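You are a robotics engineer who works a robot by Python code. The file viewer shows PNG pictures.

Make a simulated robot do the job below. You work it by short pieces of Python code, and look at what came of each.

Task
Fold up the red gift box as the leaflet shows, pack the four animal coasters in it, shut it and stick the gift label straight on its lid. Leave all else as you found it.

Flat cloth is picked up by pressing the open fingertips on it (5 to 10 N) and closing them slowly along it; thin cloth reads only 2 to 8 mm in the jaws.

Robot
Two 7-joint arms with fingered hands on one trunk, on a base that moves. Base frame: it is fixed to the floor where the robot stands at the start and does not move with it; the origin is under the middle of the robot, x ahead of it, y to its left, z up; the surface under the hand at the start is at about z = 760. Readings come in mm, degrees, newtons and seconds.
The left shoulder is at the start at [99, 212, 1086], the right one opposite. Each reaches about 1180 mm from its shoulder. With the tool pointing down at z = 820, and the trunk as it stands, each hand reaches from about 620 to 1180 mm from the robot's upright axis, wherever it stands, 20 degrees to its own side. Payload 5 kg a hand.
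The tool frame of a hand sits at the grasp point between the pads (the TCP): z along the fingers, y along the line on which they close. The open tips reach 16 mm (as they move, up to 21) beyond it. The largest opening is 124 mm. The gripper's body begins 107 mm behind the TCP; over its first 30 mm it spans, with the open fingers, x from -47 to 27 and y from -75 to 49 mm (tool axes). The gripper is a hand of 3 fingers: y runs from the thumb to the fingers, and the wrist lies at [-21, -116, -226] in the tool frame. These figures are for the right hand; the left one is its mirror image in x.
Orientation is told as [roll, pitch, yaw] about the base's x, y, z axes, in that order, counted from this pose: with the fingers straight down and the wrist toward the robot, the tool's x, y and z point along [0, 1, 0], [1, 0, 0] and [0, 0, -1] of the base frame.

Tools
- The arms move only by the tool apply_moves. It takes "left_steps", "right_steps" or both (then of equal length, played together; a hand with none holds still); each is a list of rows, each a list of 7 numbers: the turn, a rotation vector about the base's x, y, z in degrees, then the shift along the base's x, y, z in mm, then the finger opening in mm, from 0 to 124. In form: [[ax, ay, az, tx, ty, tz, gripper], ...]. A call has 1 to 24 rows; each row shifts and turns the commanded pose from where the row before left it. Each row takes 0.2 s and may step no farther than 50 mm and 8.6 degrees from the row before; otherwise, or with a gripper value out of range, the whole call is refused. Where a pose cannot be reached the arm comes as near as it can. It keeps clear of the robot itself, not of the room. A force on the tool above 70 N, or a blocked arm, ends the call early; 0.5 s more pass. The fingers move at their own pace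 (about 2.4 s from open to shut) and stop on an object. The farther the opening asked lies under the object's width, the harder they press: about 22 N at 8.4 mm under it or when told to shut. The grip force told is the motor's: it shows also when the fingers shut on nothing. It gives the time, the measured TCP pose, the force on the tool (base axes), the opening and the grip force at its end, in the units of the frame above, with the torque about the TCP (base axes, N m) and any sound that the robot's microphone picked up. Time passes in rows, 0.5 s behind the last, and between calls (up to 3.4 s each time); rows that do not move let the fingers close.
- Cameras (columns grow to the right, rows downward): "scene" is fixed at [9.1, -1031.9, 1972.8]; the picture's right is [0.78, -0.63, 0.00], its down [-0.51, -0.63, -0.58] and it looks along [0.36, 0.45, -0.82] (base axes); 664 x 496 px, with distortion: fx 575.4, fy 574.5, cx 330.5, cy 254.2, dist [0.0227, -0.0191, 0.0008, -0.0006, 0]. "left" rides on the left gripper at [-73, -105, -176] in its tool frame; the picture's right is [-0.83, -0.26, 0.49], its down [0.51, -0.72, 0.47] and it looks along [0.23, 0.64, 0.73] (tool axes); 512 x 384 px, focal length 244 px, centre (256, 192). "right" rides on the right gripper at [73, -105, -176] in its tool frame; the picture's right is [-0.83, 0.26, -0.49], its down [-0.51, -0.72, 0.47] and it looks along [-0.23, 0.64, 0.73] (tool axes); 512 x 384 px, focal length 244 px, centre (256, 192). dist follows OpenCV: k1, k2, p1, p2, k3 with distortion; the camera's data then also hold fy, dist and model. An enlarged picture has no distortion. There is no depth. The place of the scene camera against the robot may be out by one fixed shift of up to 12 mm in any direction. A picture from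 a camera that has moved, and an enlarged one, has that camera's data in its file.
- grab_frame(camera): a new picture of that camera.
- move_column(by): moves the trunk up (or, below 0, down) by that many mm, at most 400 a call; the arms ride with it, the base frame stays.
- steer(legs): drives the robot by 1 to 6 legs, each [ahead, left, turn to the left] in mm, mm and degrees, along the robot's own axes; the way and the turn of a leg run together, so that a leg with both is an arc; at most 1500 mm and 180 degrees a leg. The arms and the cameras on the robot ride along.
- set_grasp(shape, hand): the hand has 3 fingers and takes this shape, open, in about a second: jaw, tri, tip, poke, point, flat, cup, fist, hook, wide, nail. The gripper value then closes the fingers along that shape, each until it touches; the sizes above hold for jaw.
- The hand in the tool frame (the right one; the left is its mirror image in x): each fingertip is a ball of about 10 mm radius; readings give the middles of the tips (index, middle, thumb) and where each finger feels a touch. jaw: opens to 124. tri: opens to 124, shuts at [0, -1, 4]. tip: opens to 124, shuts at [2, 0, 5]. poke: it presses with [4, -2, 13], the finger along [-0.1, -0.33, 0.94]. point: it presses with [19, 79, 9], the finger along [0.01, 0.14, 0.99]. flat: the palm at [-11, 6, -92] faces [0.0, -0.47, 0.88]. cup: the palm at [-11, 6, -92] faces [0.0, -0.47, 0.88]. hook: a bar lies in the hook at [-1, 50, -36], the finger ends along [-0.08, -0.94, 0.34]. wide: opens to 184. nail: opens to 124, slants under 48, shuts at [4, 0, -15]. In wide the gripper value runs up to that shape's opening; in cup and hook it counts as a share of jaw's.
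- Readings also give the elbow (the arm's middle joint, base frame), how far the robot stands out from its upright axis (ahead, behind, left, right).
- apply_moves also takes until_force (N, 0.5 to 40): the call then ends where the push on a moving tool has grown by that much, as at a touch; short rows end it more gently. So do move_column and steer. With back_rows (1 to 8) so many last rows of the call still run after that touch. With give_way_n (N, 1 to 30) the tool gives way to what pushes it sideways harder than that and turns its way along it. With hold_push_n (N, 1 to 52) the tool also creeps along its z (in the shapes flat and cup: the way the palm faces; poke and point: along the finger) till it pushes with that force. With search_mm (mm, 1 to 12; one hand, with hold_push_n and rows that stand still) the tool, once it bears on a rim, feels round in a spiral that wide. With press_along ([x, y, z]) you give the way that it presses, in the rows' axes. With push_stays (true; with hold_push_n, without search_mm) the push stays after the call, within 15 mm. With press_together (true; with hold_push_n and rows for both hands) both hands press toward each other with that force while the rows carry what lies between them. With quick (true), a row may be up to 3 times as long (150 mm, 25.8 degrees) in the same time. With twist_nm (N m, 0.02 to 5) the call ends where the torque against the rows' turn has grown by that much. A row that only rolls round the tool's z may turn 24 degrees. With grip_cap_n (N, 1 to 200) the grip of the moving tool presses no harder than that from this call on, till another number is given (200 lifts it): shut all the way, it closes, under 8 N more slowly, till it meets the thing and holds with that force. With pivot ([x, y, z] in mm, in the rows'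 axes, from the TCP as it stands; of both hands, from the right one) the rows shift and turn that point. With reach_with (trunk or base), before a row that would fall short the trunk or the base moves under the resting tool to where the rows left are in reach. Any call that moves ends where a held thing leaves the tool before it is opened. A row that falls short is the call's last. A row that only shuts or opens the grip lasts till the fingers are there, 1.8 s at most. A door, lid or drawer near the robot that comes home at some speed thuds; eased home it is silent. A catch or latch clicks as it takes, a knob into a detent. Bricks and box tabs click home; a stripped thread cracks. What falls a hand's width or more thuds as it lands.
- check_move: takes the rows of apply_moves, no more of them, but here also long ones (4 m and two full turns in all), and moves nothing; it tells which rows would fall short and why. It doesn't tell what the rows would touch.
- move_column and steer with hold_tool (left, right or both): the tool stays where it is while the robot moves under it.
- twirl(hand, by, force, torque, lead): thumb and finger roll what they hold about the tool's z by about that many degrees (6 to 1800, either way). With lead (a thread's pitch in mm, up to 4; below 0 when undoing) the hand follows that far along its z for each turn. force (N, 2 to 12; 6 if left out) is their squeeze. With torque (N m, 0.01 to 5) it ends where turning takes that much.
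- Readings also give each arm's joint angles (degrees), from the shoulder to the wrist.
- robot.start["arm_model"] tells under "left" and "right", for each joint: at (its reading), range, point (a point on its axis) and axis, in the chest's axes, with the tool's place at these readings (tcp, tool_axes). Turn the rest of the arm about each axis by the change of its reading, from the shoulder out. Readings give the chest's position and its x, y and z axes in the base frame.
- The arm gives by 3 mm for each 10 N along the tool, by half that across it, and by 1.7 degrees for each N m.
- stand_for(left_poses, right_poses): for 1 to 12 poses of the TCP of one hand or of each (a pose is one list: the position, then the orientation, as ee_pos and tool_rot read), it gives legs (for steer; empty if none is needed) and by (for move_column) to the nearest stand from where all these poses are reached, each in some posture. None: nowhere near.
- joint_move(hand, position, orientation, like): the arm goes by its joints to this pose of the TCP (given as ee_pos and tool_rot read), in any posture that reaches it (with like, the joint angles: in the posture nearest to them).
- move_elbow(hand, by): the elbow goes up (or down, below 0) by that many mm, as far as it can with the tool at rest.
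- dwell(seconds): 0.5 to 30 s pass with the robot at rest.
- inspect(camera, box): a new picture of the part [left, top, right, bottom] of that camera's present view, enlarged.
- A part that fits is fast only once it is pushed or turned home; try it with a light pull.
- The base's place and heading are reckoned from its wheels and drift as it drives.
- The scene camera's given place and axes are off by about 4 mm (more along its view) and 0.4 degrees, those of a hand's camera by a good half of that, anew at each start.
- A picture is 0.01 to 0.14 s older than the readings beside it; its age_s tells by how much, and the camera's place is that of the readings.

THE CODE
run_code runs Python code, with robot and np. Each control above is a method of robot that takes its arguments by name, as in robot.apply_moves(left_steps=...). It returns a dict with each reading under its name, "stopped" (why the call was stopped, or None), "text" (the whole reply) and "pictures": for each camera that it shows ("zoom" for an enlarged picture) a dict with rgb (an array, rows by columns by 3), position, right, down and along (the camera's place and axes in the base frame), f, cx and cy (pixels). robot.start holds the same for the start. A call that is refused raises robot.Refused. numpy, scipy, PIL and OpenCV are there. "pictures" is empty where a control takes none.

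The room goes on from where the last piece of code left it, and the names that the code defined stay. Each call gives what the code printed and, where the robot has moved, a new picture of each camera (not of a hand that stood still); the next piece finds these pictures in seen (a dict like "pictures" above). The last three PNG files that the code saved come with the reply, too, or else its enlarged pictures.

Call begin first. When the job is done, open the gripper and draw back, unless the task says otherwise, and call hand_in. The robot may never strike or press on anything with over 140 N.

Request:
begin()

```text
The code runs in /workdir/runs/start0.
clock: 0.0
left_ee_pos: [800.1, -66.9, 1052.9]
left_tool_rot: [0.0, 0.0, 0.0]
left_force: [-0.2, -1.6, -0.2]
left_torque: [0.02, 0.01, -0.01]
left_gripper_width: 123.9
left_finger_force: 0.1
left_shape: jaw
left_fingertips: [[-9.0, 71.3, 4.1], [15.9, 72.0, 5.2], [-0.2, -71.6, 1.6]]
left_joint angles: [111.0, 9.4, -45.1, 96.3, 35.5, -115.2, 51.9]
left_elbow: [563.8, 267.5, 989.0]
right_ee_pos: [411.1, -626.7, 1002.6]
right_tool_rot: [0.1, -0.2, 0.0]
right_force: [0.2, -0.2, 0.0]
right_torque: [-0.05, 0.01, 0.0]
right_gripper_width: 123.7
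right_finger_force: 0.0
right_shape: jaw
right_fingertips: [[9.8, 70.8, 4.4], [-16.2, 71.8, 5.0], [-0.2, -71.4, 1.7]]
right_joint angles: [85.2, 136.0, -56.3, 123.8, 121.5, -40.1, -10.0]
right_elbow: [-130.9, -564.3, 1311.2]
trunk travel left (down, up): [-275.0, 288.0]
robot x, y, heading: [0.4, -1.9, -0.2]
stands out: [896.0, 297.0, 348.0, 720.0]
chest position: [83.0, -0.9, 1098.1]
chest axes: [[0.8074, 0.0, -0.59], [0.0, 1.0, 0.0], [0.59, 0.0, 0.8074]]
at 0 s; pictures: scene, right, left
```

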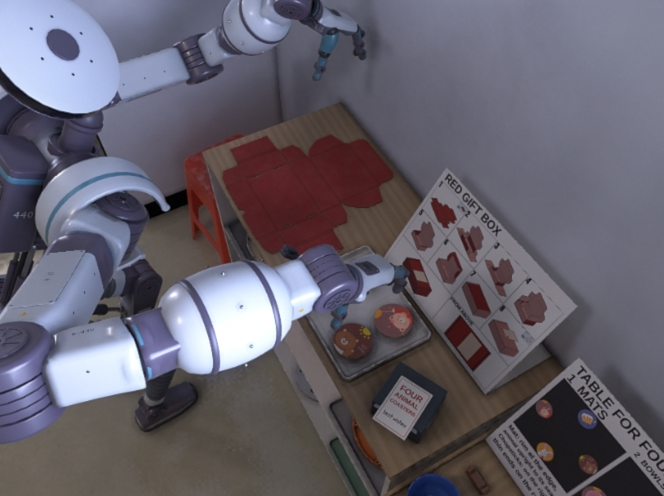

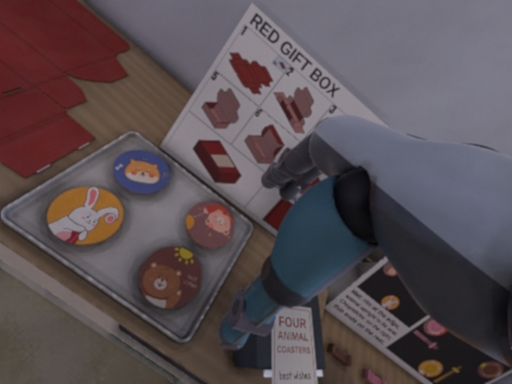

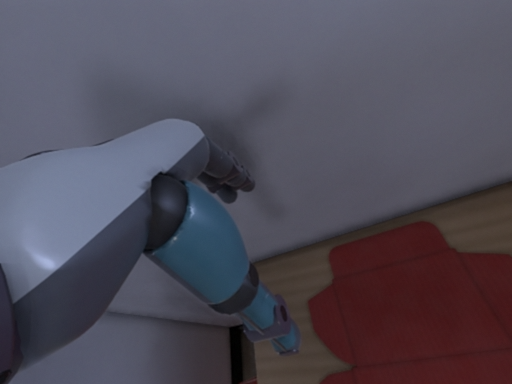

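```python
from PIL import Image
import cv2, time
print(robot.start.keys())
print(robot.start['arm_model'])
for k,v in robot.start['pictures'].items():
    print(k,{a:b for a,b in v.items() if a!='rgb'})
def save(p,name):
    Image.fromarray(p['rgb'] if isinstance(p,dict) else p).save(name)
r=robot.inspect(camera='scene',box=[380,160,590,400]); save(r['pictures']['zoom'],'a.png'); print(r['text'])
print(r['pictures']['zoom']['rgb'].shape)
r=robot.inspect(camera='scene',box=[195,95,415,265]); save(r['pictures']['zoom'],'b.png')
r=robot.inspect(camera='scene',box=[300,240,480,460]); save(r['pictures']['zoom'],'c.png')
```

```text
dict_keys(['stopped', 'text', 'clock', 'left_ee_pos', 'left_tool_rot', 'left_force', 'left_torque', 'left_gripper_width', 'left_finger_force', 'left_shape', 'left_fingertips', 'left_joint angles', 'left_elbow', 'right_ee_pos', 'right_tool_rot', 'right_force', 'right_torque', 'right_gripper_width', 'right_finger_force', 'right_shape', 'right_fingertips', 'right_joint angles', 'right_elbow', 'trunk travel left (down, up)', 'robot x, y, heading', 'stands out', 'chest position', 'chest axes', 'pictures', 'arm_model'])
{'left': {'at': [111.05, 9.41, -45.09, 96.27, 35.54, -115.17, 51.91], 'range': [[-66.0, 170.0], [-23.0, 147.0], [-147.0, 147.0], [2.0, 144.0], [-164.0, 164.0], [-115.0, 115.0], [-172.0, 172.0]], 'point': [[20.0, 127.9, 0.0], [20.0, 211.7, 0.0], [152.1, 235.2, 50.9], [455.2, 264.8, 194.7], [452.9, 167.2, 303.0], [379.2, -46.7, 500.4], [431.9, -46.7, 484.5]], 'axis': [[0.0, -1.0, 0.0], [-0.3592, 0.0, 0.9333], [-0.9207, -0.1634, -0.3543], [0.3621, -0.6965, -0.6196], [0.2452, 0.7124, -0.6575], [-0.2281, -0.6168, -0.7533], [-0.9571, -0.0001, 0.2898]], 'slides': [False, False, False, False, False, False, False], 'tcp': [605.8, -68.0, 386.6], 'tool_axes':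 [[0.0, 1.0, 0.0001], [0.8075, 0.0, 0.5899], [0.5899, 0.0001, -0.8075]]}, 'right': {'at': [85.22, 136.05, -56.28, 123.8, 121.46, -40.06, -9.99], 'range': [[-66.0, 170.0], [-23.0, 147.0], [-147.0, 147.0], [2.0, 144.0], [-164.0, 164.0], [-115.0, 115.0], [-172.0, 172.0]], 'point': [[20.0, -128.0, 0.0], [20.0, -211.7, 0.0], [-83.0, -311.3, 8.6], [-300.9, -565.3, 46.8], [-180.5, -613.7, 113.3], [94.4, -647.2, 229.3], [147.1, -647.1, 213.4]], 'axis': [[0.0, -1.0, 0.0], [-0.0833, 0.0, -0.9965], [-0.7174, -0.694, 0.06], [-0.3146, 0.3996, 0.861], [0.9156, -0.1115, 0.3863], [-0.0494, -0.9847, -0.1672], [0.9576, 0.0009, -0.2882]], 'slides': [False, False, False, False, False, False, False], 'tcp': [321.1, -625.6, 115.9], 'tool_axes': [[-0.0006, 1.0, 0.001], [0.8064, -0.0001, 0.5913], [0.5913, 0.0012, -0.8064]]}}
scene {'position': array([    9.1, -1031.9,  1972.8]), 'right': array([ 0.7779, -0.6284,  0.    ]), 'down': array([-0.5128, -0.6347, -0.5781]), 'along': array([ 0.3633,  0.4497, -0.8159]), 'f': 575.4, 'cx': 330.5, 'cy': 254.2, 'fy': 574.5, 'dist': array([ 0.0227, -0.0191,  0.0008, -0.0006,  0.    ]), 'model': 'radial', 'age_s': 0.027}
right {'position': array([ 304.8, -553.8, 1177.6]), 'right': array([ 0.2609, -0.8314,  0.4907]), 'down': array([-0.7211, -0.5058, -0.4735]), 'along': array([ 0.6418, -0.2302, -0.7315]), 'f': 244.4, 'cx': 256.0, 'cy': 192.0, 'age_s': 0.013}
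left {'position': array([ 694.1, -140.8, 1227.7]), 'right': array([-0.2633, -0.8286, -0.4941]), 'down': array([-0.7205,  0.5094, -0.4705]), 'along': array([ 0.6416,  0.2321, -0.7311]), 'f': 244.4, 'cx': 256.0, 'cy': 192.0, 'age_s': 0.034}
2.07 times; it has an f, cx and cy of its own
(498, 664, 3)
at 0 s; pictures: a.png, b.png, c.png
```

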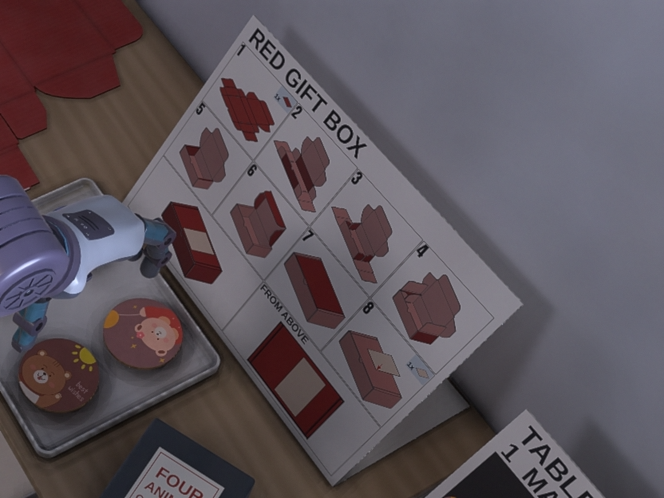

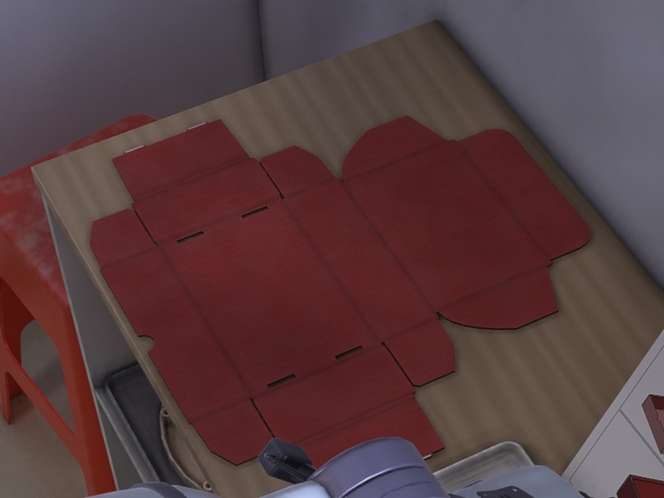

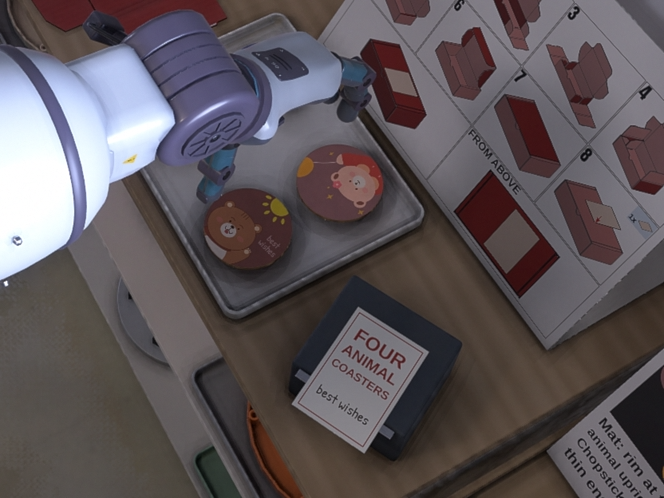

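```python
def ray(p,u,v):
    if 'dist' in p and p.get('dist') is not None:
        K=np.array([[p['f'],0,p['cx']],[0,p.get('fy',p['f']),p['cy']],[0,0,1]])
        x,y=cv2.undistortPoints(np.array([[[u,v]]],float),K,np.array(p['dist'])).ravel()
    else:
        x=(u-p['cx'])/p['f']; y=(v-p['cy'])/p.get('fy',p['f'])
    d=np.array(p['right'])*x+np.array(p['down'])*y+np.array(p['along'])
    return np.array(p['position'],float),d
def onz(p,u,v,z):
    o,d=ray(p,u,v); return o+d*(z-o[2])/d[2]
def proj(p,P):
    P=np.asarray(P,float); d=P-np.array(p['position'])
    X=d@np.array(p['right']);Y=d@np.array(p['down']);Z=d@np.array(p['along'])
    x=X/Z;y=Y/Z
    if 'dist' in p and p.get('dist') is not None:
        k1,k2,p1,p2,k3=p['dist']; r2=x*x+y*y; s=1+k1*r2+k2*r2*r2+k3*r2**3
        x,y=x*s+2*p1*x*y+p2*(r2+2*x*x), y*s+p1*(r2+2*y*y)+2*p2*x*y
    return np.stack([x*p['f']+p['cx'],y*p.get('fy',p['f'])+p['cy']],-1)
def warp(p,O,U,V,w,h):
    jj,ii=np.meshgrid(np.arange(w),np.arange(h))
    P=np.array(O,float)+jj[...,None]*np.array(U,float)+ii[...,None]*np.array(V,float)
    uv=proj(p,P).astype(np.float32)
    return cv2.remap(p['rgb'],uv[...,0],uv[...,1],cv2.INTER_CUBIC)
def bright(im,g=0.65):
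    return (255*(im/255.)**g).astype(np.uint8)
for i,b in enumerate([[415,185,505,255],[455,225,555,310],[395,215,485,295]]):
    r=robot.inspect(camera='scene',box=b); save(bright(r['pictures']['zoom']['rgb']),f'z{i}.png'); print(r['text'])
```

```text
7.10 times; it has an f, cx and cy of its own
5.86 times; it has an f, cx and cy of its own
6.21 times; it has an f, cx and cy of its own
at 0 s; pictures: z0.png, z1.png, z2.png
```

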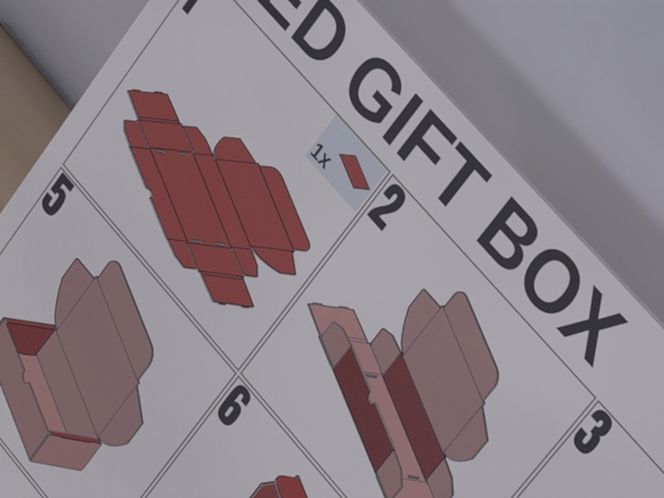

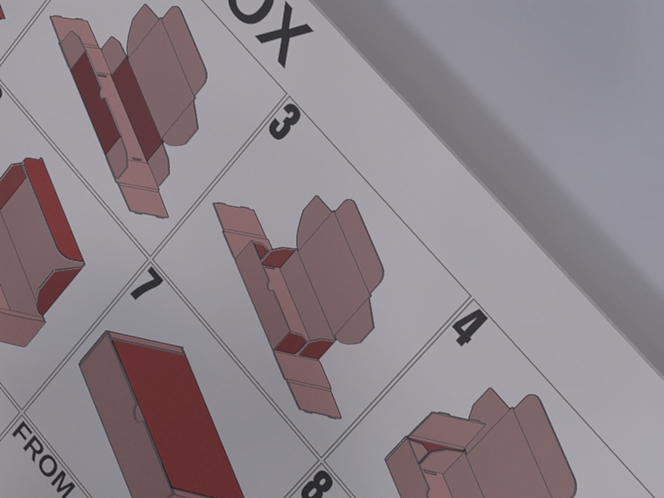

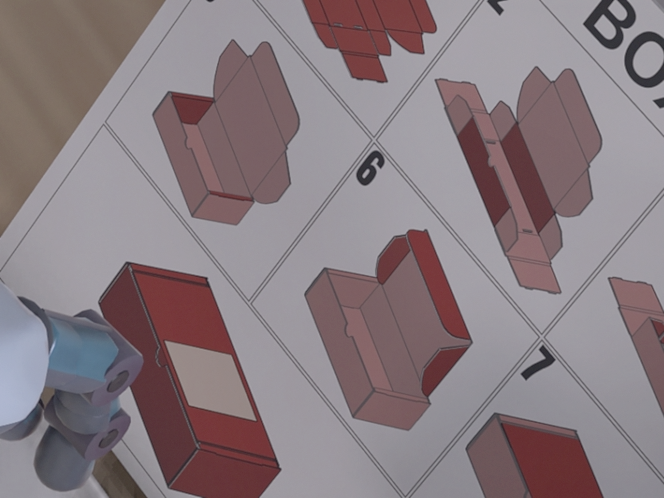

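```python
S=robot.start['pictures']['scene']
def mosaic(cam,boxes):
    return [robot.inspect(camera=cam,box=list(map(int,b)))['pictures']['zoom'] for b in boxes]
def warpm(ps,O,U,V,w,h):
    jj,ii=np.meshgrid(np.arange(w),np.arange(h))
    P=np.array(O,float)+jj[...,None]*np.array(U,float)+ii[...,None]*np.array(V,float)
    out=np.zeros((h,w,3),np.uint8); best=np.full((h,w),-1e9)
    for p in ps:
        uv=proj(p,P).astype(np.float32); H,W=p['rgb'].shape[:2]
        sc=np.minimum(np.minimum(uv[...,0],W-1-uv[...,0]),np.minimum(uv[...,1],H-1-uv[...,1]))
        im=cv2.remap(p['rgb'],uv[...,0],uv[...,1],cv2.INTER_CUBIC)
        m=(sc>best)&(sc>=0); out[m]=im[m]; best[m]=sc[m]
    return out
ps=mosaic('scene',[[x,y,x+110,y+83] for x in (380,470) for y in (160,225,290,330)])
BR=onz(S,486,394,760); BL=onz(S,385,256,760); print(BR,BL)
# solve top corners
u=(BR-BL)/np.linalg.norm(BR-BL)
o,d=ray(S,577,307); t=((BR-o)@u)/(d@u); TR=o+t*d; print(TR)
vv=(BR-TR); Hh=np.linalg.norm(vv); vv/=Hh; Ww=np.linalg.norm(BR-BL); print(Ww,Hh)
TL=TR-u*Ww
s=0.25
im=warpm(ps,TL-u*10-vv*10,u*s,vv*s,int((Ww+30)/s),int((Hh+20)/s))
save(bright(im),'a.png')
ps2=mosaic('scene',[[x,y,x+160,y+120] for x in (190,300) for y in (90,170)])
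```

```text
[ 578.15144767 -871.66481052  760.        ] [ 654.83534822 -456.13513354  760.        ]
[ 717.26589267 -897.33767784 1024.32559224]
422.5462496036982 299.79983928288647
at 0 s; pictures: a.png
```

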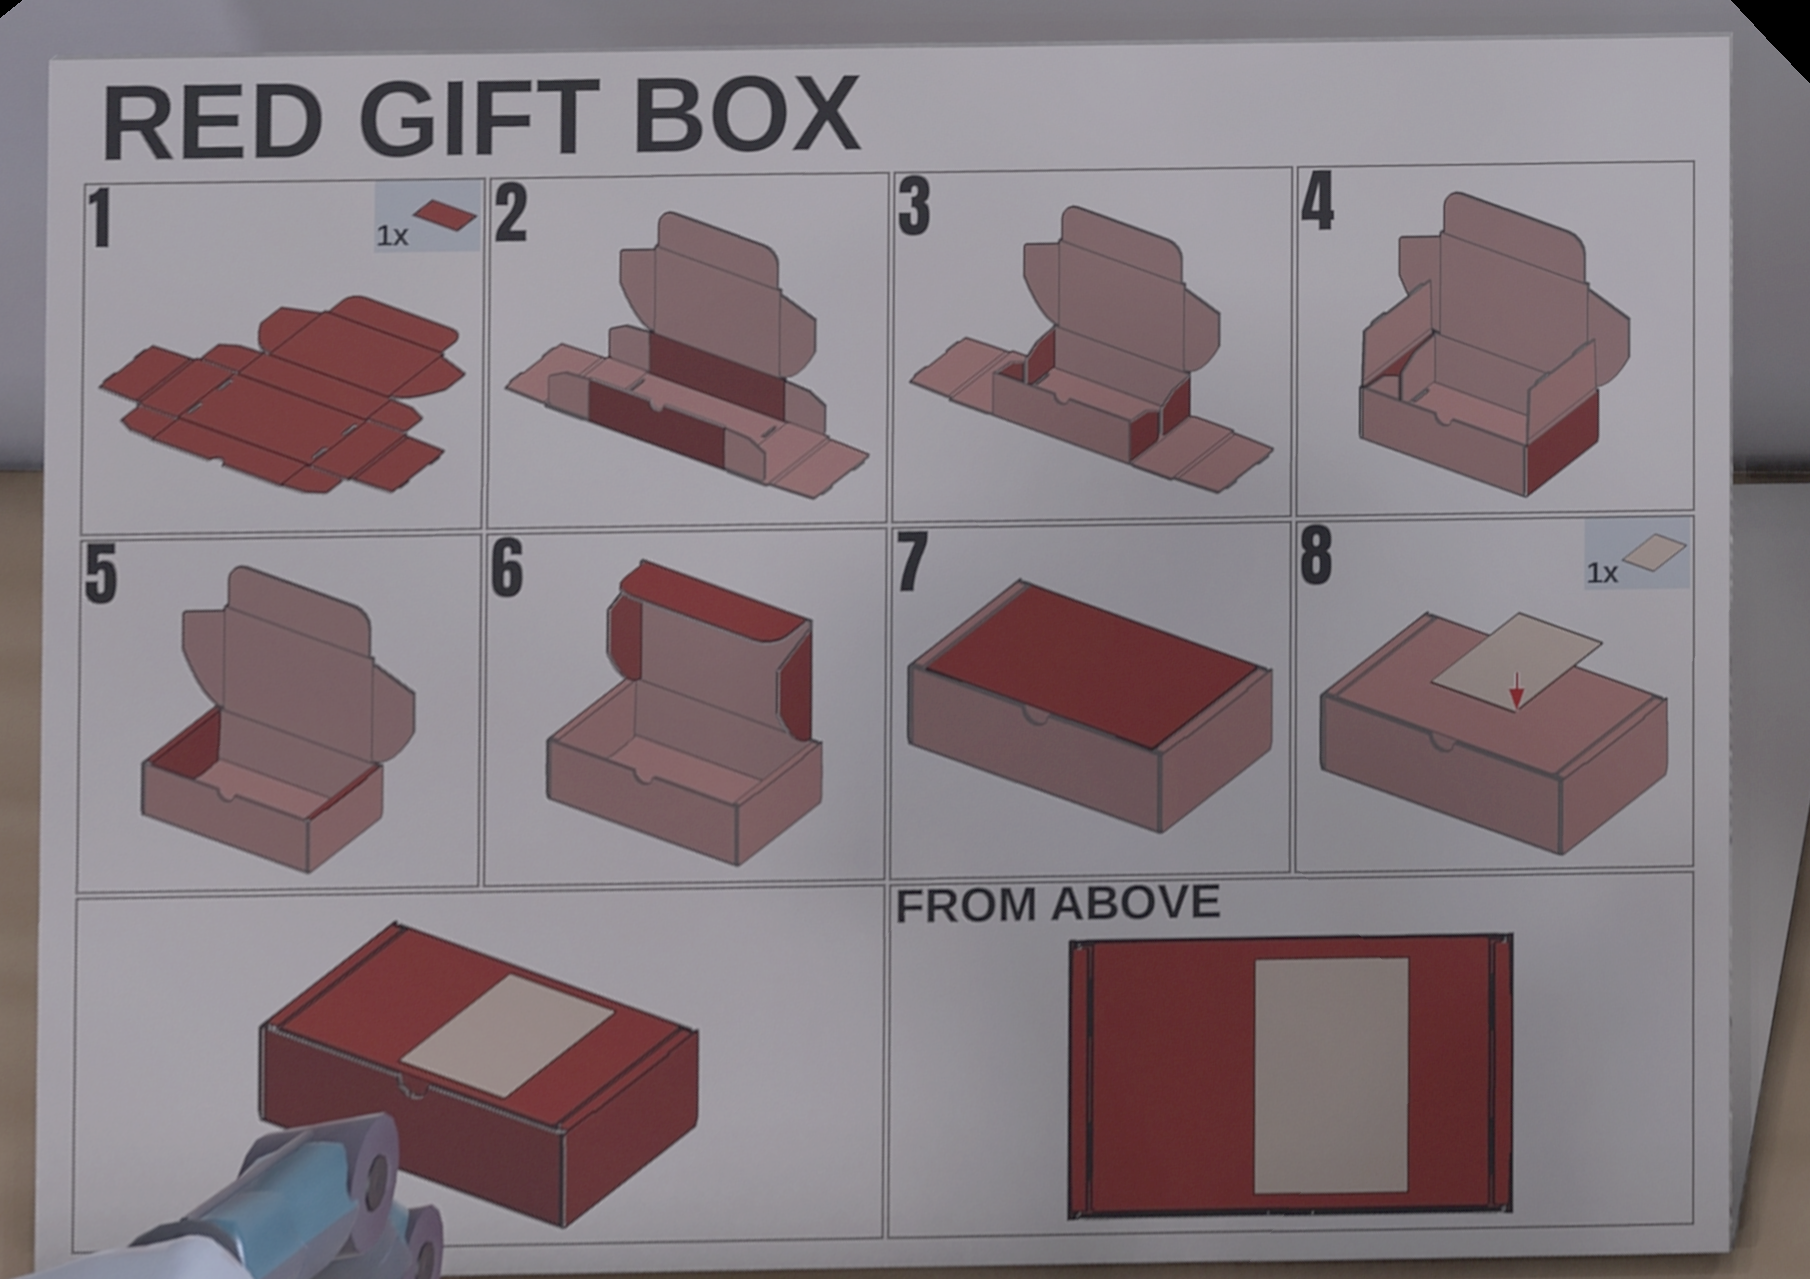

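```python
def top(ps,x0,x1,y0,y1,z,s=0.5,grid=50,g=0.65):
    # image: right = -y, down = -x
    if isinstance(ps,dict): ps=[ps]
    w=int((y1-y0)/s);h=int((x1-x0)/s)
    im=bright(warpm(ps,[x1,y1,z],[0,-s,0],[-s,0,0],w,h),g).copy()
    if grid:
        ov=im.copy()
        for x in np.arange(np.ceil(x0/grid)*grid,x1,grid):
            i=int((x1-x)/s); cv2.line(ov,(0,i),(w,i),(0,255,255),1); cv2.putText(im,f'{x:.0f}',(2,i-2),0,0.45,(255,255,0),1);cv2.putText(ov,f'{x:.0f}',(2,i-2),0,0.45,(255,255,0),1)
        for y in np.arange(np.ceil(y0/grid)*grid,y1,grid):
            j=int((y1-y)/s); cv2.line(ov,(j,0),(j,h),(0,255,255),1); cv2.putText(im,f'{y:.0f}',(j+2,12),0,0.45,(255,255,0),1);cv2.putText(ov,f'{y:.0f}',(j+2,12),0,0.45,(255,255,0),1)
        im=cv2.addWeighted(im,0.75,ov,0.25,0)
    return im
save(top(ps2,300,900,-500,200,762),'a.png')
save(top([S],200,1000,-1150,250,760,s=1,grid=100),'b.png')
```

```text
at 0 s; pictures: a.png, b.png
```

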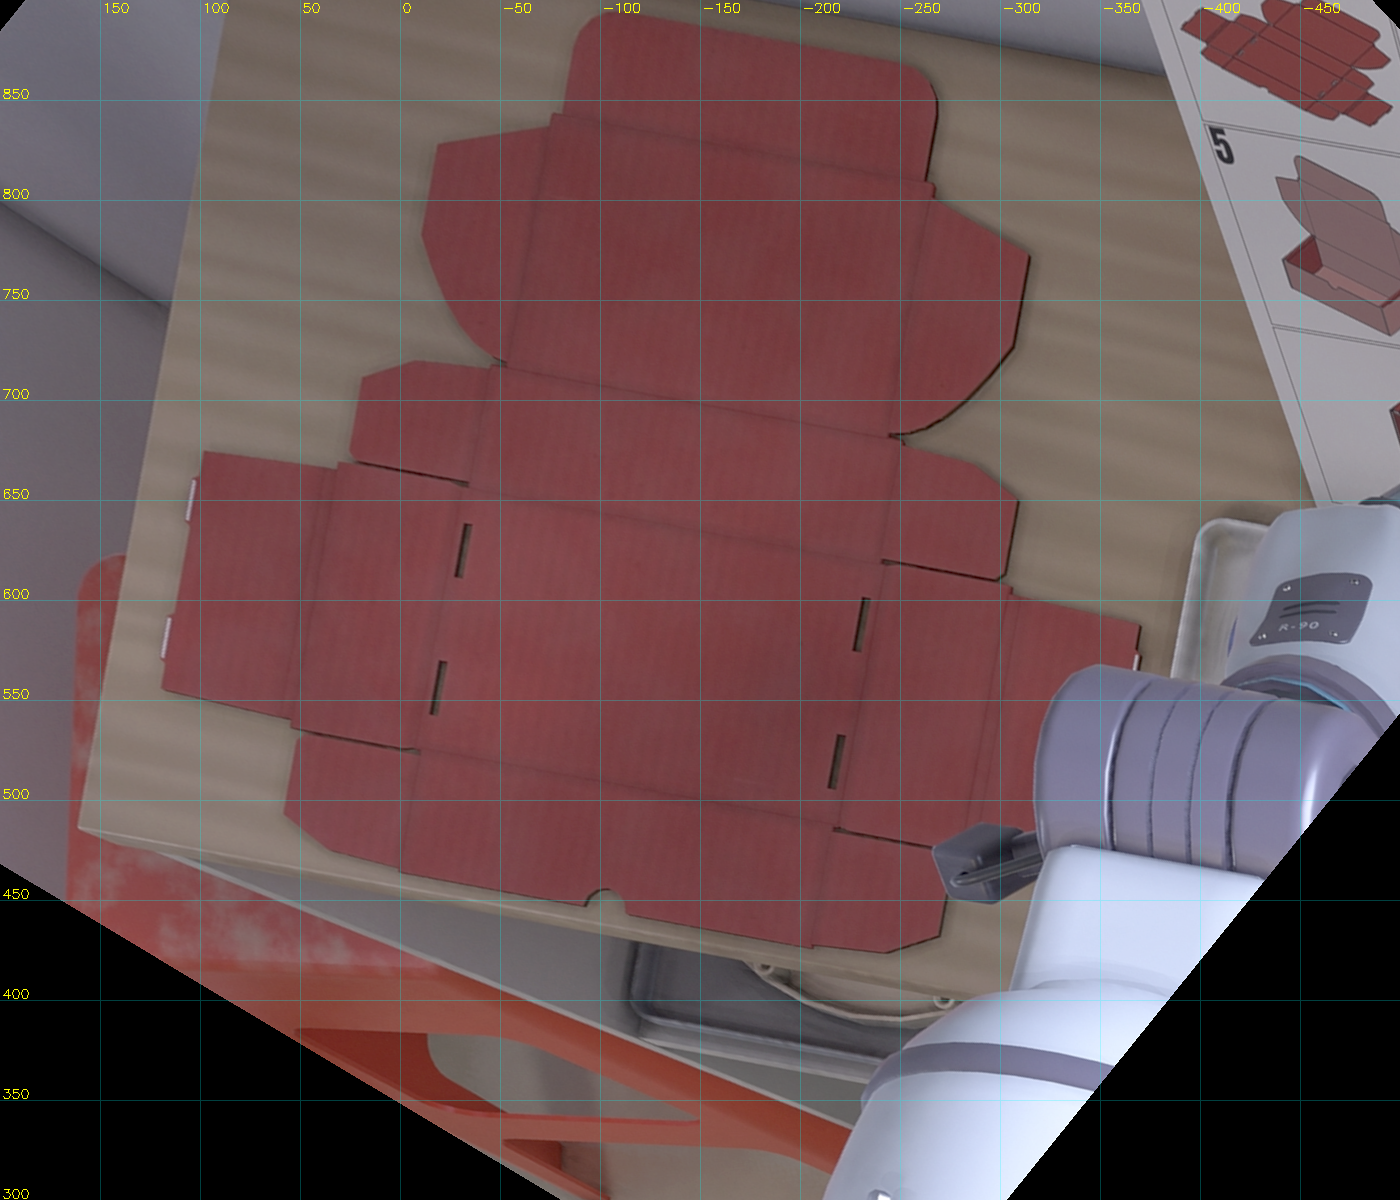

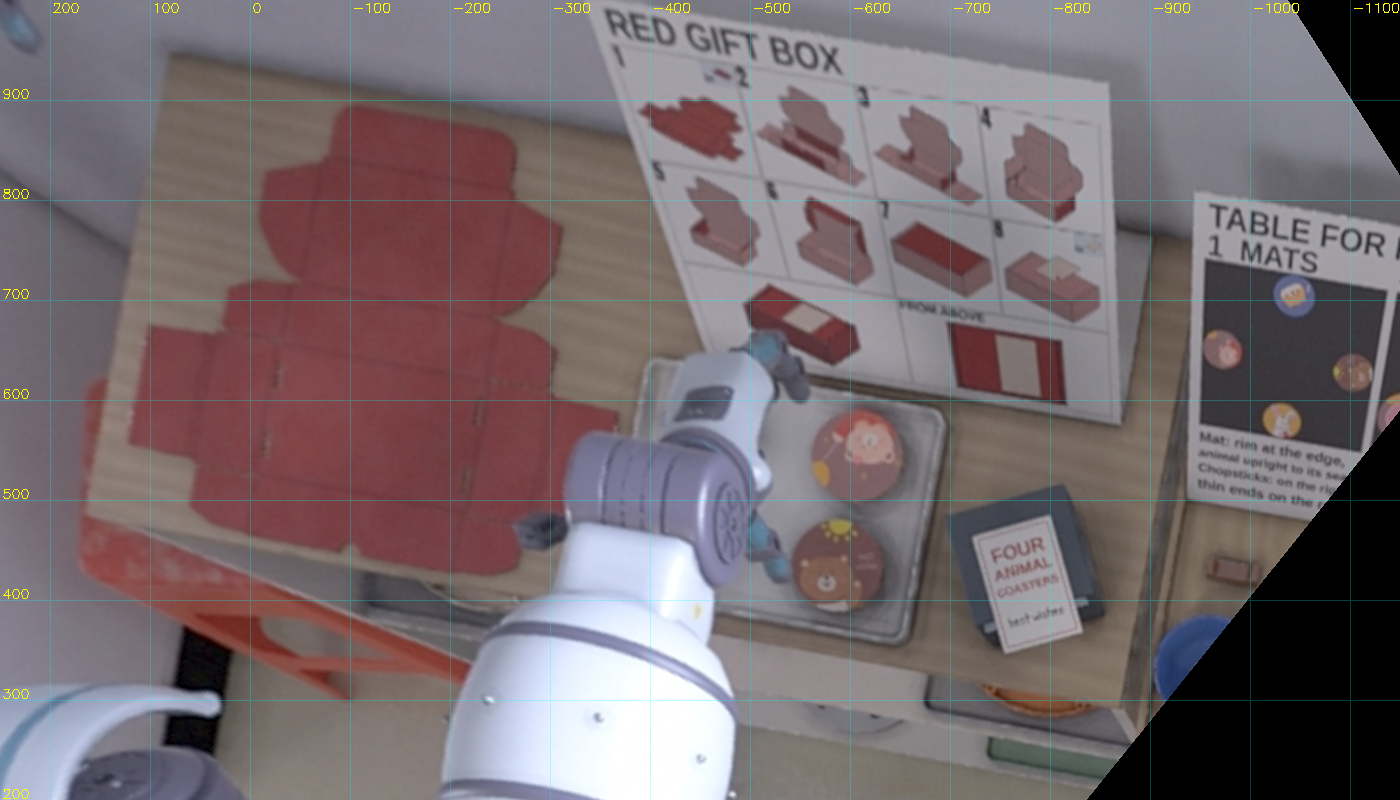

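```python
from scipy.spatial.transform import Rotation as Rot, Slerp
R0=np.array([[0,1,0],[1,0,0],[0,0,-1.]]).T
def rpy2R(r): return Rot.from_euler('xyz',r,degrees=True).as_matrix()@R0
def R2rpy(R): return Rot.from_matrix(R@R0.T).as_euler('xyz',degrees=True)
np.set_printoptions(precision=1,suppress=True,linewidth=160)
for px in [(170,210),(185,205),(140,222)]: print('floor',onz(S,*px,0))
for px in [(202,152),(340,101),(383,489),(566,366)]: print('table',onz(S,*px,760))
for P,o in [([570,-125,780],[0,0,-10]),([450,-100,780],[0,0,-10]),([450,-100,780],[0,-45,-10]),([570,-125,780],[0,0,-60])]:
    print(P,o,robot.stand_for(left_poses=[P+o])['text'])
r=robot.inspect(camera='right',box=[0,0,200,190]); save(bright(r['pictures']['zoom']['rgb']),'a.png')
r=robot.inspect(camera='left',box=[290,200,512,384]); save(bright(r['pictures']['zoom']['rgb']),'b.png')
r=robot.inspect(camera='scene',box=[270,0,390,90]); save(bright(r['pictures']['zoom']['rgb']),'c.png')
```

```text
floor [485.2 690.1   0. ]
floor [551.8 673.6   0. ]
floor [349.5 712.2   0. ]
table [487.  162.8 760. ]
table [948.7  82.9 760. ]
table [ 269.1 -877.   760. ]
table [ 768.8 -939.9  760. ]
[570, -125, 780] [0, 0, -10] legs: []
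by: 0.0
[450, -100, 780] [0, 0, -10] legs: []
by: 0.0
[450, -100, 780] [0, -45, -10] legs: []
by: 0.0
[570, -125, 780] [0, 0, -60] legs: []
by: 0.0
at 0 s; pictures: scene, a.png, b.png, c.png
```

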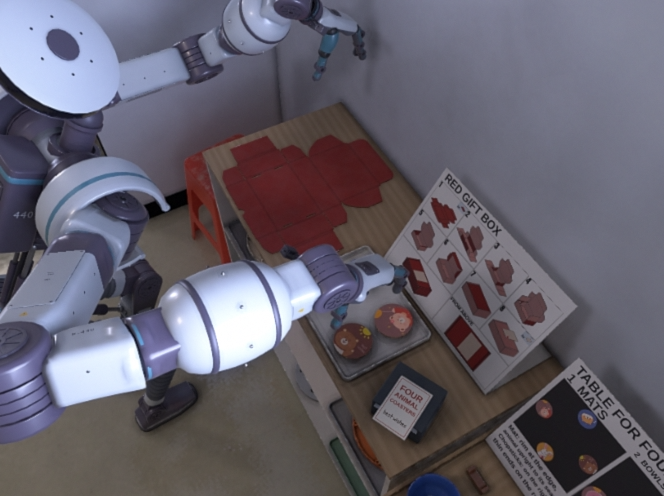

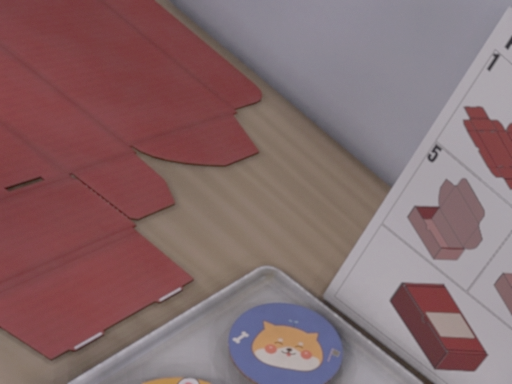

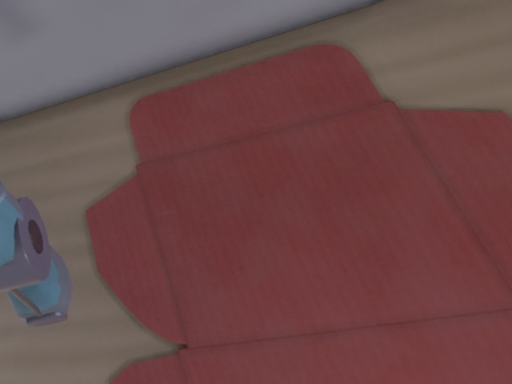

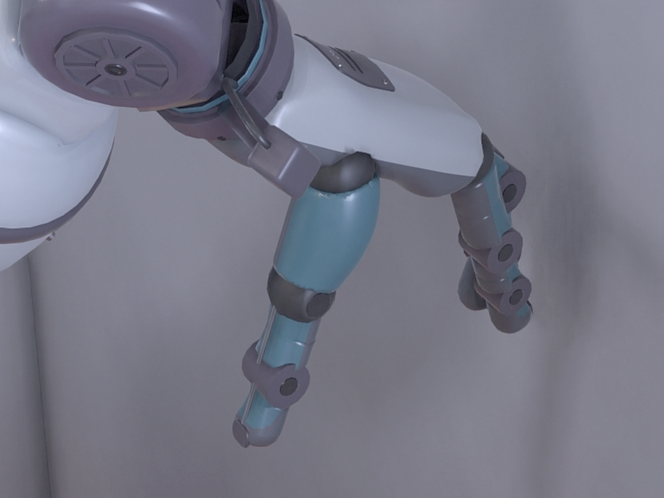

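```python
ST=dict(robot.start)
def upd(r):
    for k,v in r.items():
        if k not in('pictures','text','stopped'): ST[k]=v
    return r
def pose(h): return np.array(ST[h+'_ee_pos'],float), rpy2R(ST[h+'_tool_rot'])
GR={'left':124.,'right':124.}
def rows_for(h,wps,mm=30,deg=7,n_list=None,start=None):
    p,R=start if start else pose(h); g=GR[h]; rows=[]
    for i,w in enumerate(wps):
        p1=p if w[0] is None else np.array(w[0],float); R1=R if len(w)<2 or w[1] is None else w[1]
        g1=g if len(w)<3 or w[2] is None else w[2]
        rv=Rot.from_matrix(R1@R.T).as_rotvec(degrees=True)
        n=n_list[i] if n_list else max(1,int(np.ceil(max(np.linalg.norm(p1-p)/mm,np.linalg.norm(rv)/deg))))
        for k in range(n): rows.append(list(rv/n)+list((p1-p)/n)+[float(g1)])
        p,R,g=p1,R1,g1
    return rows
def brief(r,hs=('left','right')):
    s=''
    for h in hs:
        if h+'_ee_pos' in r:
            s+=f"{h}: p{np.array(r[h+'_ee_pos'])} T{toT(r[h+'_ee_pos'])} rot{np.array(r[h+'_tool_rot'])} F{np.array(r[h+'_force'])} w{r[h+'_gripper_width']} gf{r[h+'_finger_force']}\n"
    extra=[l for l in r['text'].split('\n') if not any(l.startswith(k) for k in ('left_','right_','clock','trunk travel','robot x','stands out','chest '))]
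    ex2=[l for l in r['text'].split('\n') if 'touch' in l and l not in extra]
    print(s+(f"STOPPED {r['stopped']} " if r.get('stopped') else '')+' | '.join(extra+ex2))
def play(L=None,Rr=None,quiet=False,**kw):
    n=max(len(L or []),len(Rr or []))
    def pad(x,h):
        if not x: return None
        return x+[[0,0,0,0,0,0,x[-1][6]]]*(n-len(x))
    L=pad(L,'left');Rr=pad(Rr,'right')
    for i in range(0,n,24):
        a={}
        if L: a['left_steps']=[list(map(float,x)) for x in L[i:i+24]]; GR['left']=a['left_steps'][-1][6]
        if Rr: a['right_steps']=[list(map(float,x)) for x in Rr[i:i+24]]; GR['right']=a['right_steps'][-1][6]
        r=upd(robot.apply_moves(**a,**kw))
        if r['stopped']: break
    if not quiet or r['stopped']: brief(r,[h for h,x in(('left',L),('right',Rr)) if x])
    return r
def go(h,wps,mm=30,deg=7,**kw):
    if isinstance(wps,tuple): wps=[wps]
    rows=rows_for(h,wps,mm,deg)
    return play(rows if h=='left' else None,rows if h=='right' else None,**kw)
def chk(h,wps,start=None):
    if isinstance(wps,tuple): wps=[wps]
    rows=rows_for(h,wps,n_list=[1]*len(wps))
    r=robot.check_move(**{h+'_steps':[list(map(float,x)) for x in rows]}); return r['text']
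# table frame: a away, b left, z over the top
TH=-10.3; TO=np.array([572,-125,760.])
def TR_(): return Rot.from_euler('z',TH,degrees=True).as_matrix()
def W(a,b=None,z=None):
    v=np.array([a,b,z],float) if b is not None else np.array(a,float)
    return TO+v@TR_().T
def toT(p): return (np.array(p,float)-TO)@TR_()
def OR(roll=0,pitch=0,yaw=0): return TR_()@rpy2R([roll,pitch,yaw])
save(top([S],-700,900,-1100,900,0,s=2,grid=200),'a.png')
print(chk('right',(W(-250,-480,330),OR(0,0,-90))))
```

```text
right hand would fall short: row 1 (row 1: joint 4 at its end (1 is at the shoulder); short by 53.0 mm and 25.0 degrees; the last pose is in reach with the trunk moved by -50.0 mm; with reach_with the robot looks for a place from which the rows are in reach)
right fingertips at the last pose, as now bent (base frame): [[236.0, -623.0, 1085.0], [211.0, -619.0, 1084.0], [252.0, -481.0, 1088.0]]
at 0 s; pictures: scene, a.png
```

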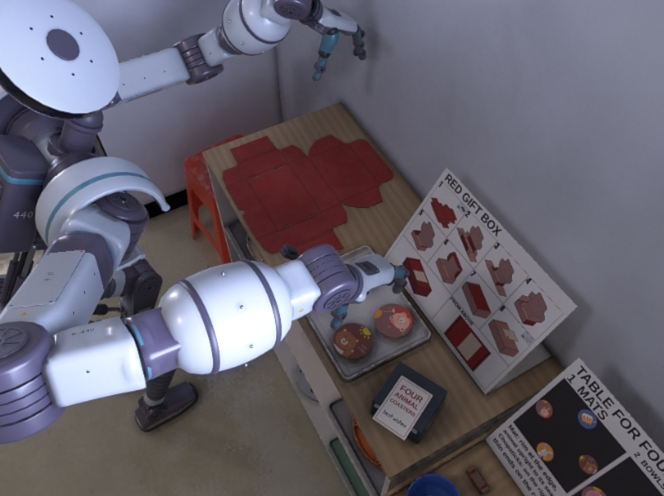

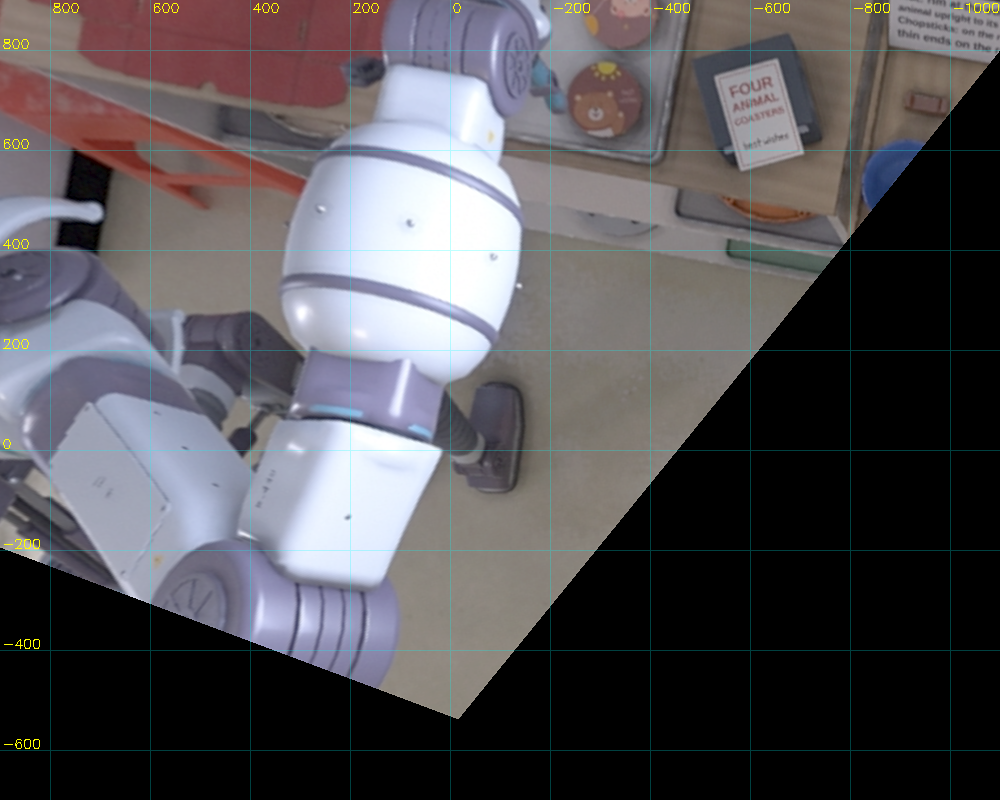

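```python
from scipy.optimize import least_squares
AM=robot.start['arm_model']
def rod(ax,ang):
    ax=ax/np.linalg.norm(ax);K=np.array([[0,-ax[2],ax[1]],[ax[2],0,-ax[0]],[-ax[1],ax[0],0]])
    return np.eye(3)+np.sin(ang)*K+(1-np.cos(ang))*K@K
def fk(h,q,chest=None):
    m=AM[h]; R=np.eye(3); t=np.zeros(3); pts=[]
    for i in range(7):
        p=np.array(m['point'][i]); pts.append(R@p+t)
        Ri=rod(np.array(m['axis'][i]),np.radians(q[i]-m['at'][i])); ti=p-Ri@p
        t=R@ti+t; R=R@Ri
    P=R@np.array(m['tcp'])+t; Rt=R@np.array(m['tool_axes']).T
    cp,cA=chest if chest else (np.array(ST['chest position']),np.array(ST['chest axes']).T)
    return cp+cA@P, cA@Rt, np.array([cp+cA@p for p in pts])
for h in('left','right'):
    P,Rt,pts=fk(h,ST[h+'_joint angles']); print(P,R2rpy(Rt),pts)
def ik(h,P,R,q0,chest=None,w=0.02):
    rg=np.array(AM[h]['range']); mid=rg.mean(1); hw=(rg[:,1]-rg[:,0])/2
    def f(q):
        p,Rt,_=fk(h,q,chest)
        return np.r_[p-P,5*Rot.from_matrix(Rt@R.T).as_rotvec(degrees=True),2*((q-mid)/hw)**3]
    s=least_squares(f,np.clip(q0,rg[:,0]+.1,rg[:,1]-.1),bounds=(rg[:,0],rg[:,1]),max_nfev=40)
    e=f(s.x); return s.x,np.linalg.norm(e[:6]),np.min(np.minimum(s.x-rg[:,0],rg[:,1]-s.x))
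def chest_at(back,left=0):
    base=W(-back,left,0); base[2]=0
    Rz=TR_(); return base+Rz@np.array([83,0,1098.]), Rz@np.array(robot.start['chest axes']).T
for back in (600,700,800,900):
    ch=chest_at(back); print('back',back)
    for pos in([0,50,30],[-100,0,30],[100,100,100]):
        out=[]
        for o in([0,0,0],[0,0,-45],[0,0,-90],[0,-45,0],[0,-45,-90],[0,25,0],[0,0,30]):
            q,e,mg=ik('left',W(pos),OR(*o),np.array(ST['left_joint angles']),ch)
            out.append(f"{e:.0f}/{mg:.0f}")
        print(pos,out)
```

```text
[ 800.   -68.9 1052.3] [ 0.  0. -0.] [[  99.1  127.  1086.3]
 [  99.1  210.8 1086.3]
 [ 235.8  234.3 1049.3]
 [ 565.3  263.8  986.3]
 [ 627.4  166.2 1075.1]
 [ 684.3  -47.8 1277.9]
 [ 717.5  -47.8 1233.9]]
[ 410.7 -626.1 1001.7] [ 0.1 -0.   0. ] [[  99.1 -128.9 1086.3]
 [  99.1 -212.6 1086.3]
 [  21.1 -312.3 1154. ]
 [-132.  -566.5 1313.3]
 [   4.4 -614.8 1295.8]
 [ 294.8 -648.1 1227.1]
 [ 327.9 -647.9 1183.1]]
back 600
[0, 50, 30] ['0/8', '0/12', '0/25', '0/2', '0/31', '0/22', '0/12']
[-100, 0, 30] ['3/0', '0/1', '0/12', '20/0', '0/17', '0/11', '0/5']
[100, 100, 100] ['0/14', '0/26', '0/33', '0/6', '0/43', '0/18', '0/15']
back 700
[0, 50, 30] ['0/22', '0/27', '0/41', '0/12', '0/45', '0/18', '0/9']
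[-100, 0, 30] ['0/11', '0/14', '0/26', '0/5', '0/31', '0/21', '0/15']
[100, 100, 100] ['0/24', '0/32', '0/38', '0/19', '0/41', '0/15', '0/9']
back 800
[0, 50, 30] ['0/23', '0/38', '0/42', '0/25', '0/40', '0/20', '0/6']
[-100, 0, 30] ['0/24', '0/28', '0/42', '0/15', '0/46', '0/15', '0/14']
[100, 100, 100] ['0/26', '0/30', '0/33', '0/34', '0/30', '0/20', '0/12']
back 900
[0, 50, 30] ['0/30', '0/36', '0/38', '0/39', '0/34', '0/26', '0/14']
[-100, 0, 30] ['0/22', '0/36', '0/41', '0/27', '0/43', '0/19', '0/7']
[100, 100, 100] ['0/31', '0/47', '0/12', '0/49', '15/7', '0/23', '0/22']
at 0 s; pictures: none, as the robot has not moved
```

```python
r=upd(robot.steer(legs=[[-195,15,-10.1]])); print(r['text'])
```

```text
clock: 2.2
left_ee_pos: [582.9, -170.9, 1052.4]
left_tool_rot: [0.0, 0.0, -9.8]
left_force: [0.4, 0.5, 0.0]
left_torque: [0.0, 0.01, 0.03]
left_gripper_width: 123.9
left_finger_force: 0.0
left_shape: jaw
left_fingertips: [[-9.0, 71.3, 4.1], [15.9, 72.0, 5.2], [-0.2, -71.6, 1.6]]
left_joint angles: [111.0, 9.4, -45.1, 96.3, 35.5, -115.2, 51.9]
left_elbow: [404.0, 196.7, 986.7]
right_ee_pos: [105.1, -654.7, 1002.3]
right_tool_rot: [0.1, -0.1, -9.7]
right_force: [0.3, 0.4, 0.1]
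right_torque: [0.01, 0.0, -0.02]
right_gripper_width: 123.7
right_finger_force: 0.0
right_shape: jaw
right_fingertips: [[9.8, 70.8, 4.4], [-16.2, 71.8, 5.0], [-0.2, -71.4, 1.7]]
right_joint angles: [85.2, 136.0, -56.3, 123.8, 121.5, -40.1, -10.0]
right_elbow: [-418.3, -506.8, 1309.3]
trunk travel left (down, up): [-275.0, 289.0]
robot x, y, heading: [-194.0, 32.4, -9.7]
stands out: [896.0, 297.0, 348.0, 720.0]
chest position: [-112.6, 17.7, 1097.9]
chest axes: [[0.7955, -0.1356, -0.5906], [0.1681, 0.9858, 0.0], [0.5822, -0.0993, 0.807]]
at 2 s; pictures: scene, right, left
```

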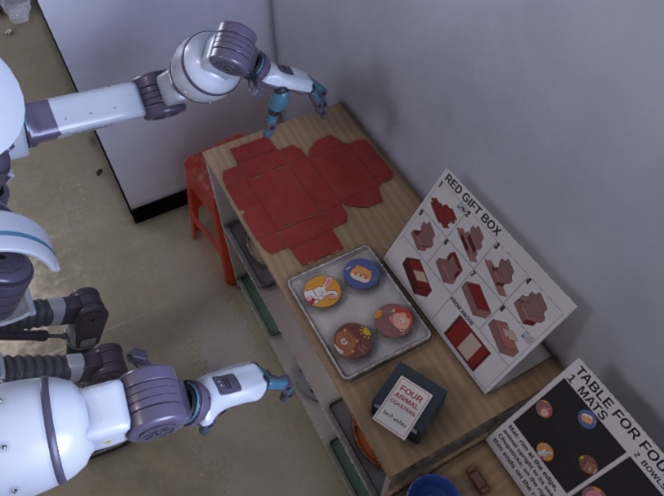

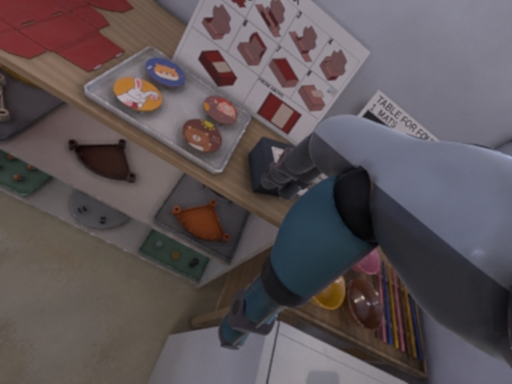

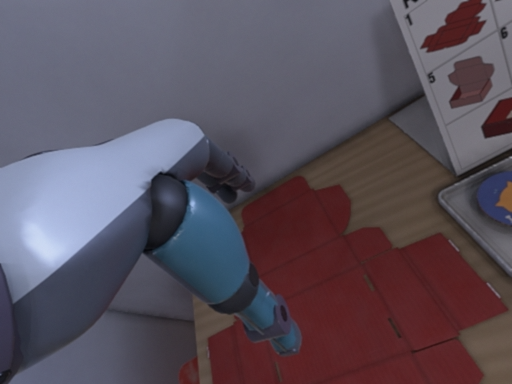

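```python
def topT(ps,a0,a1,b0,b1,z,s=0.5,grid=50,g=0.65):
    if isinstance(ps,dict): ps=[ps]
    w=int((b1-b0)/s);h=int((a1-a0)/s); M=TR_()
    im=bright(warpm(ps,W(a1,b1,z),M@[0,-s,0],M@[-s,0,0],w,h),g).copy()
    if grid:
        ov=im.copy()
        for x in np.arange(np.ceil(a0/grid)*grid,a1,grid):
            i=int(round((a1-x)/s)); cv2.line(ov,(0,i),(w,i),(0,255,255),1)
            for I in(im,ov): cv2.putText(I,f'{x:.0f}',(2,i-2),0,0.45,(255,255,0),1)
        for y in np.arange(np.ceil(b0/grid)*grid,b1,grid):
            j=int(round((b1-y)/s)); cv2.line(ov,(j,0),(j,h),(0,255,255),1)
            for I in(im,ov): cv2.putText(I,f'{y:.0f}',(j+2,12),0,0.45,(255,255,0),1)
        im=cv2.addWeighted(im,0.75,ov,0.25,0)
    return im
def go2(l,r,mm=30,deg=7,**kw):
    if isinstance(l,tuple): l=[l]
    if isinstance(r,tuple): r=[r]
    return play(rows_for('left',l,mm,deg),rows_for('right',r,mm,deg),**kw)
print(chk('right',(W(-100,-200,200),OR(0,0,0))))
print(chk('left',(W(-100,200,200),OR(0,0,0))))
r=go2((W(-100,200,200),OR(0,0,0)),(W(-100,-200,200),OR(0,0,0)))
print(ST['left_joint angles'],ST['right_joint angles'],ST['left_elbow'],ST['right_elbow'])
ps2=mosaic('scene',[[x,y,x+130,y+98] for x in (190,300) for y in (90,180)])
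save(topT(ps2,-160,350,-300,300,2),'a.png')
```

```text
every row is in reach
right fingertips at the last pose, as now bent (base frame): [[509.0, -308.0, 956.0], [505.0, -333.0, 955.0], [366.0, -291.0, 958.0]]
every row is in reach
left fingertips at the last pose, as now bent (base frame): [[577.0, 68.0, 956.0], [582.0, 93.0, 955.0], [438.0, 102.0, 958.0]]
left: p[509.7  88.4 959.6] T[-99.5 198.8 199.6] rot[  0.2   0.2 -10.2] F[-0.5 -0.4 -0.4] w123.9 gf0.1
right: p[ 438.1 -306.6  961.7] T[ -99.3 -202.6  201.7] rot[  0.    0.2 -10.2] F[ 0.  -0.4  0. ] w123.7 gf0.0
left joints allow a turn about the tool's z of: [230.0, -110.0] | right joints allow a turn about the tool's z of: [110.0, -220.0]
[111.6, 53.1, -58.5, 125.9, 59.7, -96.0, 62.2] [7.3, 134.4, 29.1, 126.6, 77.1, -46.2, 77.3] [303.2, 529.0, 1021.9] [5.7, -553.3, 1374.2]
at 7 s; pictures: scene, right, left, a.png
```

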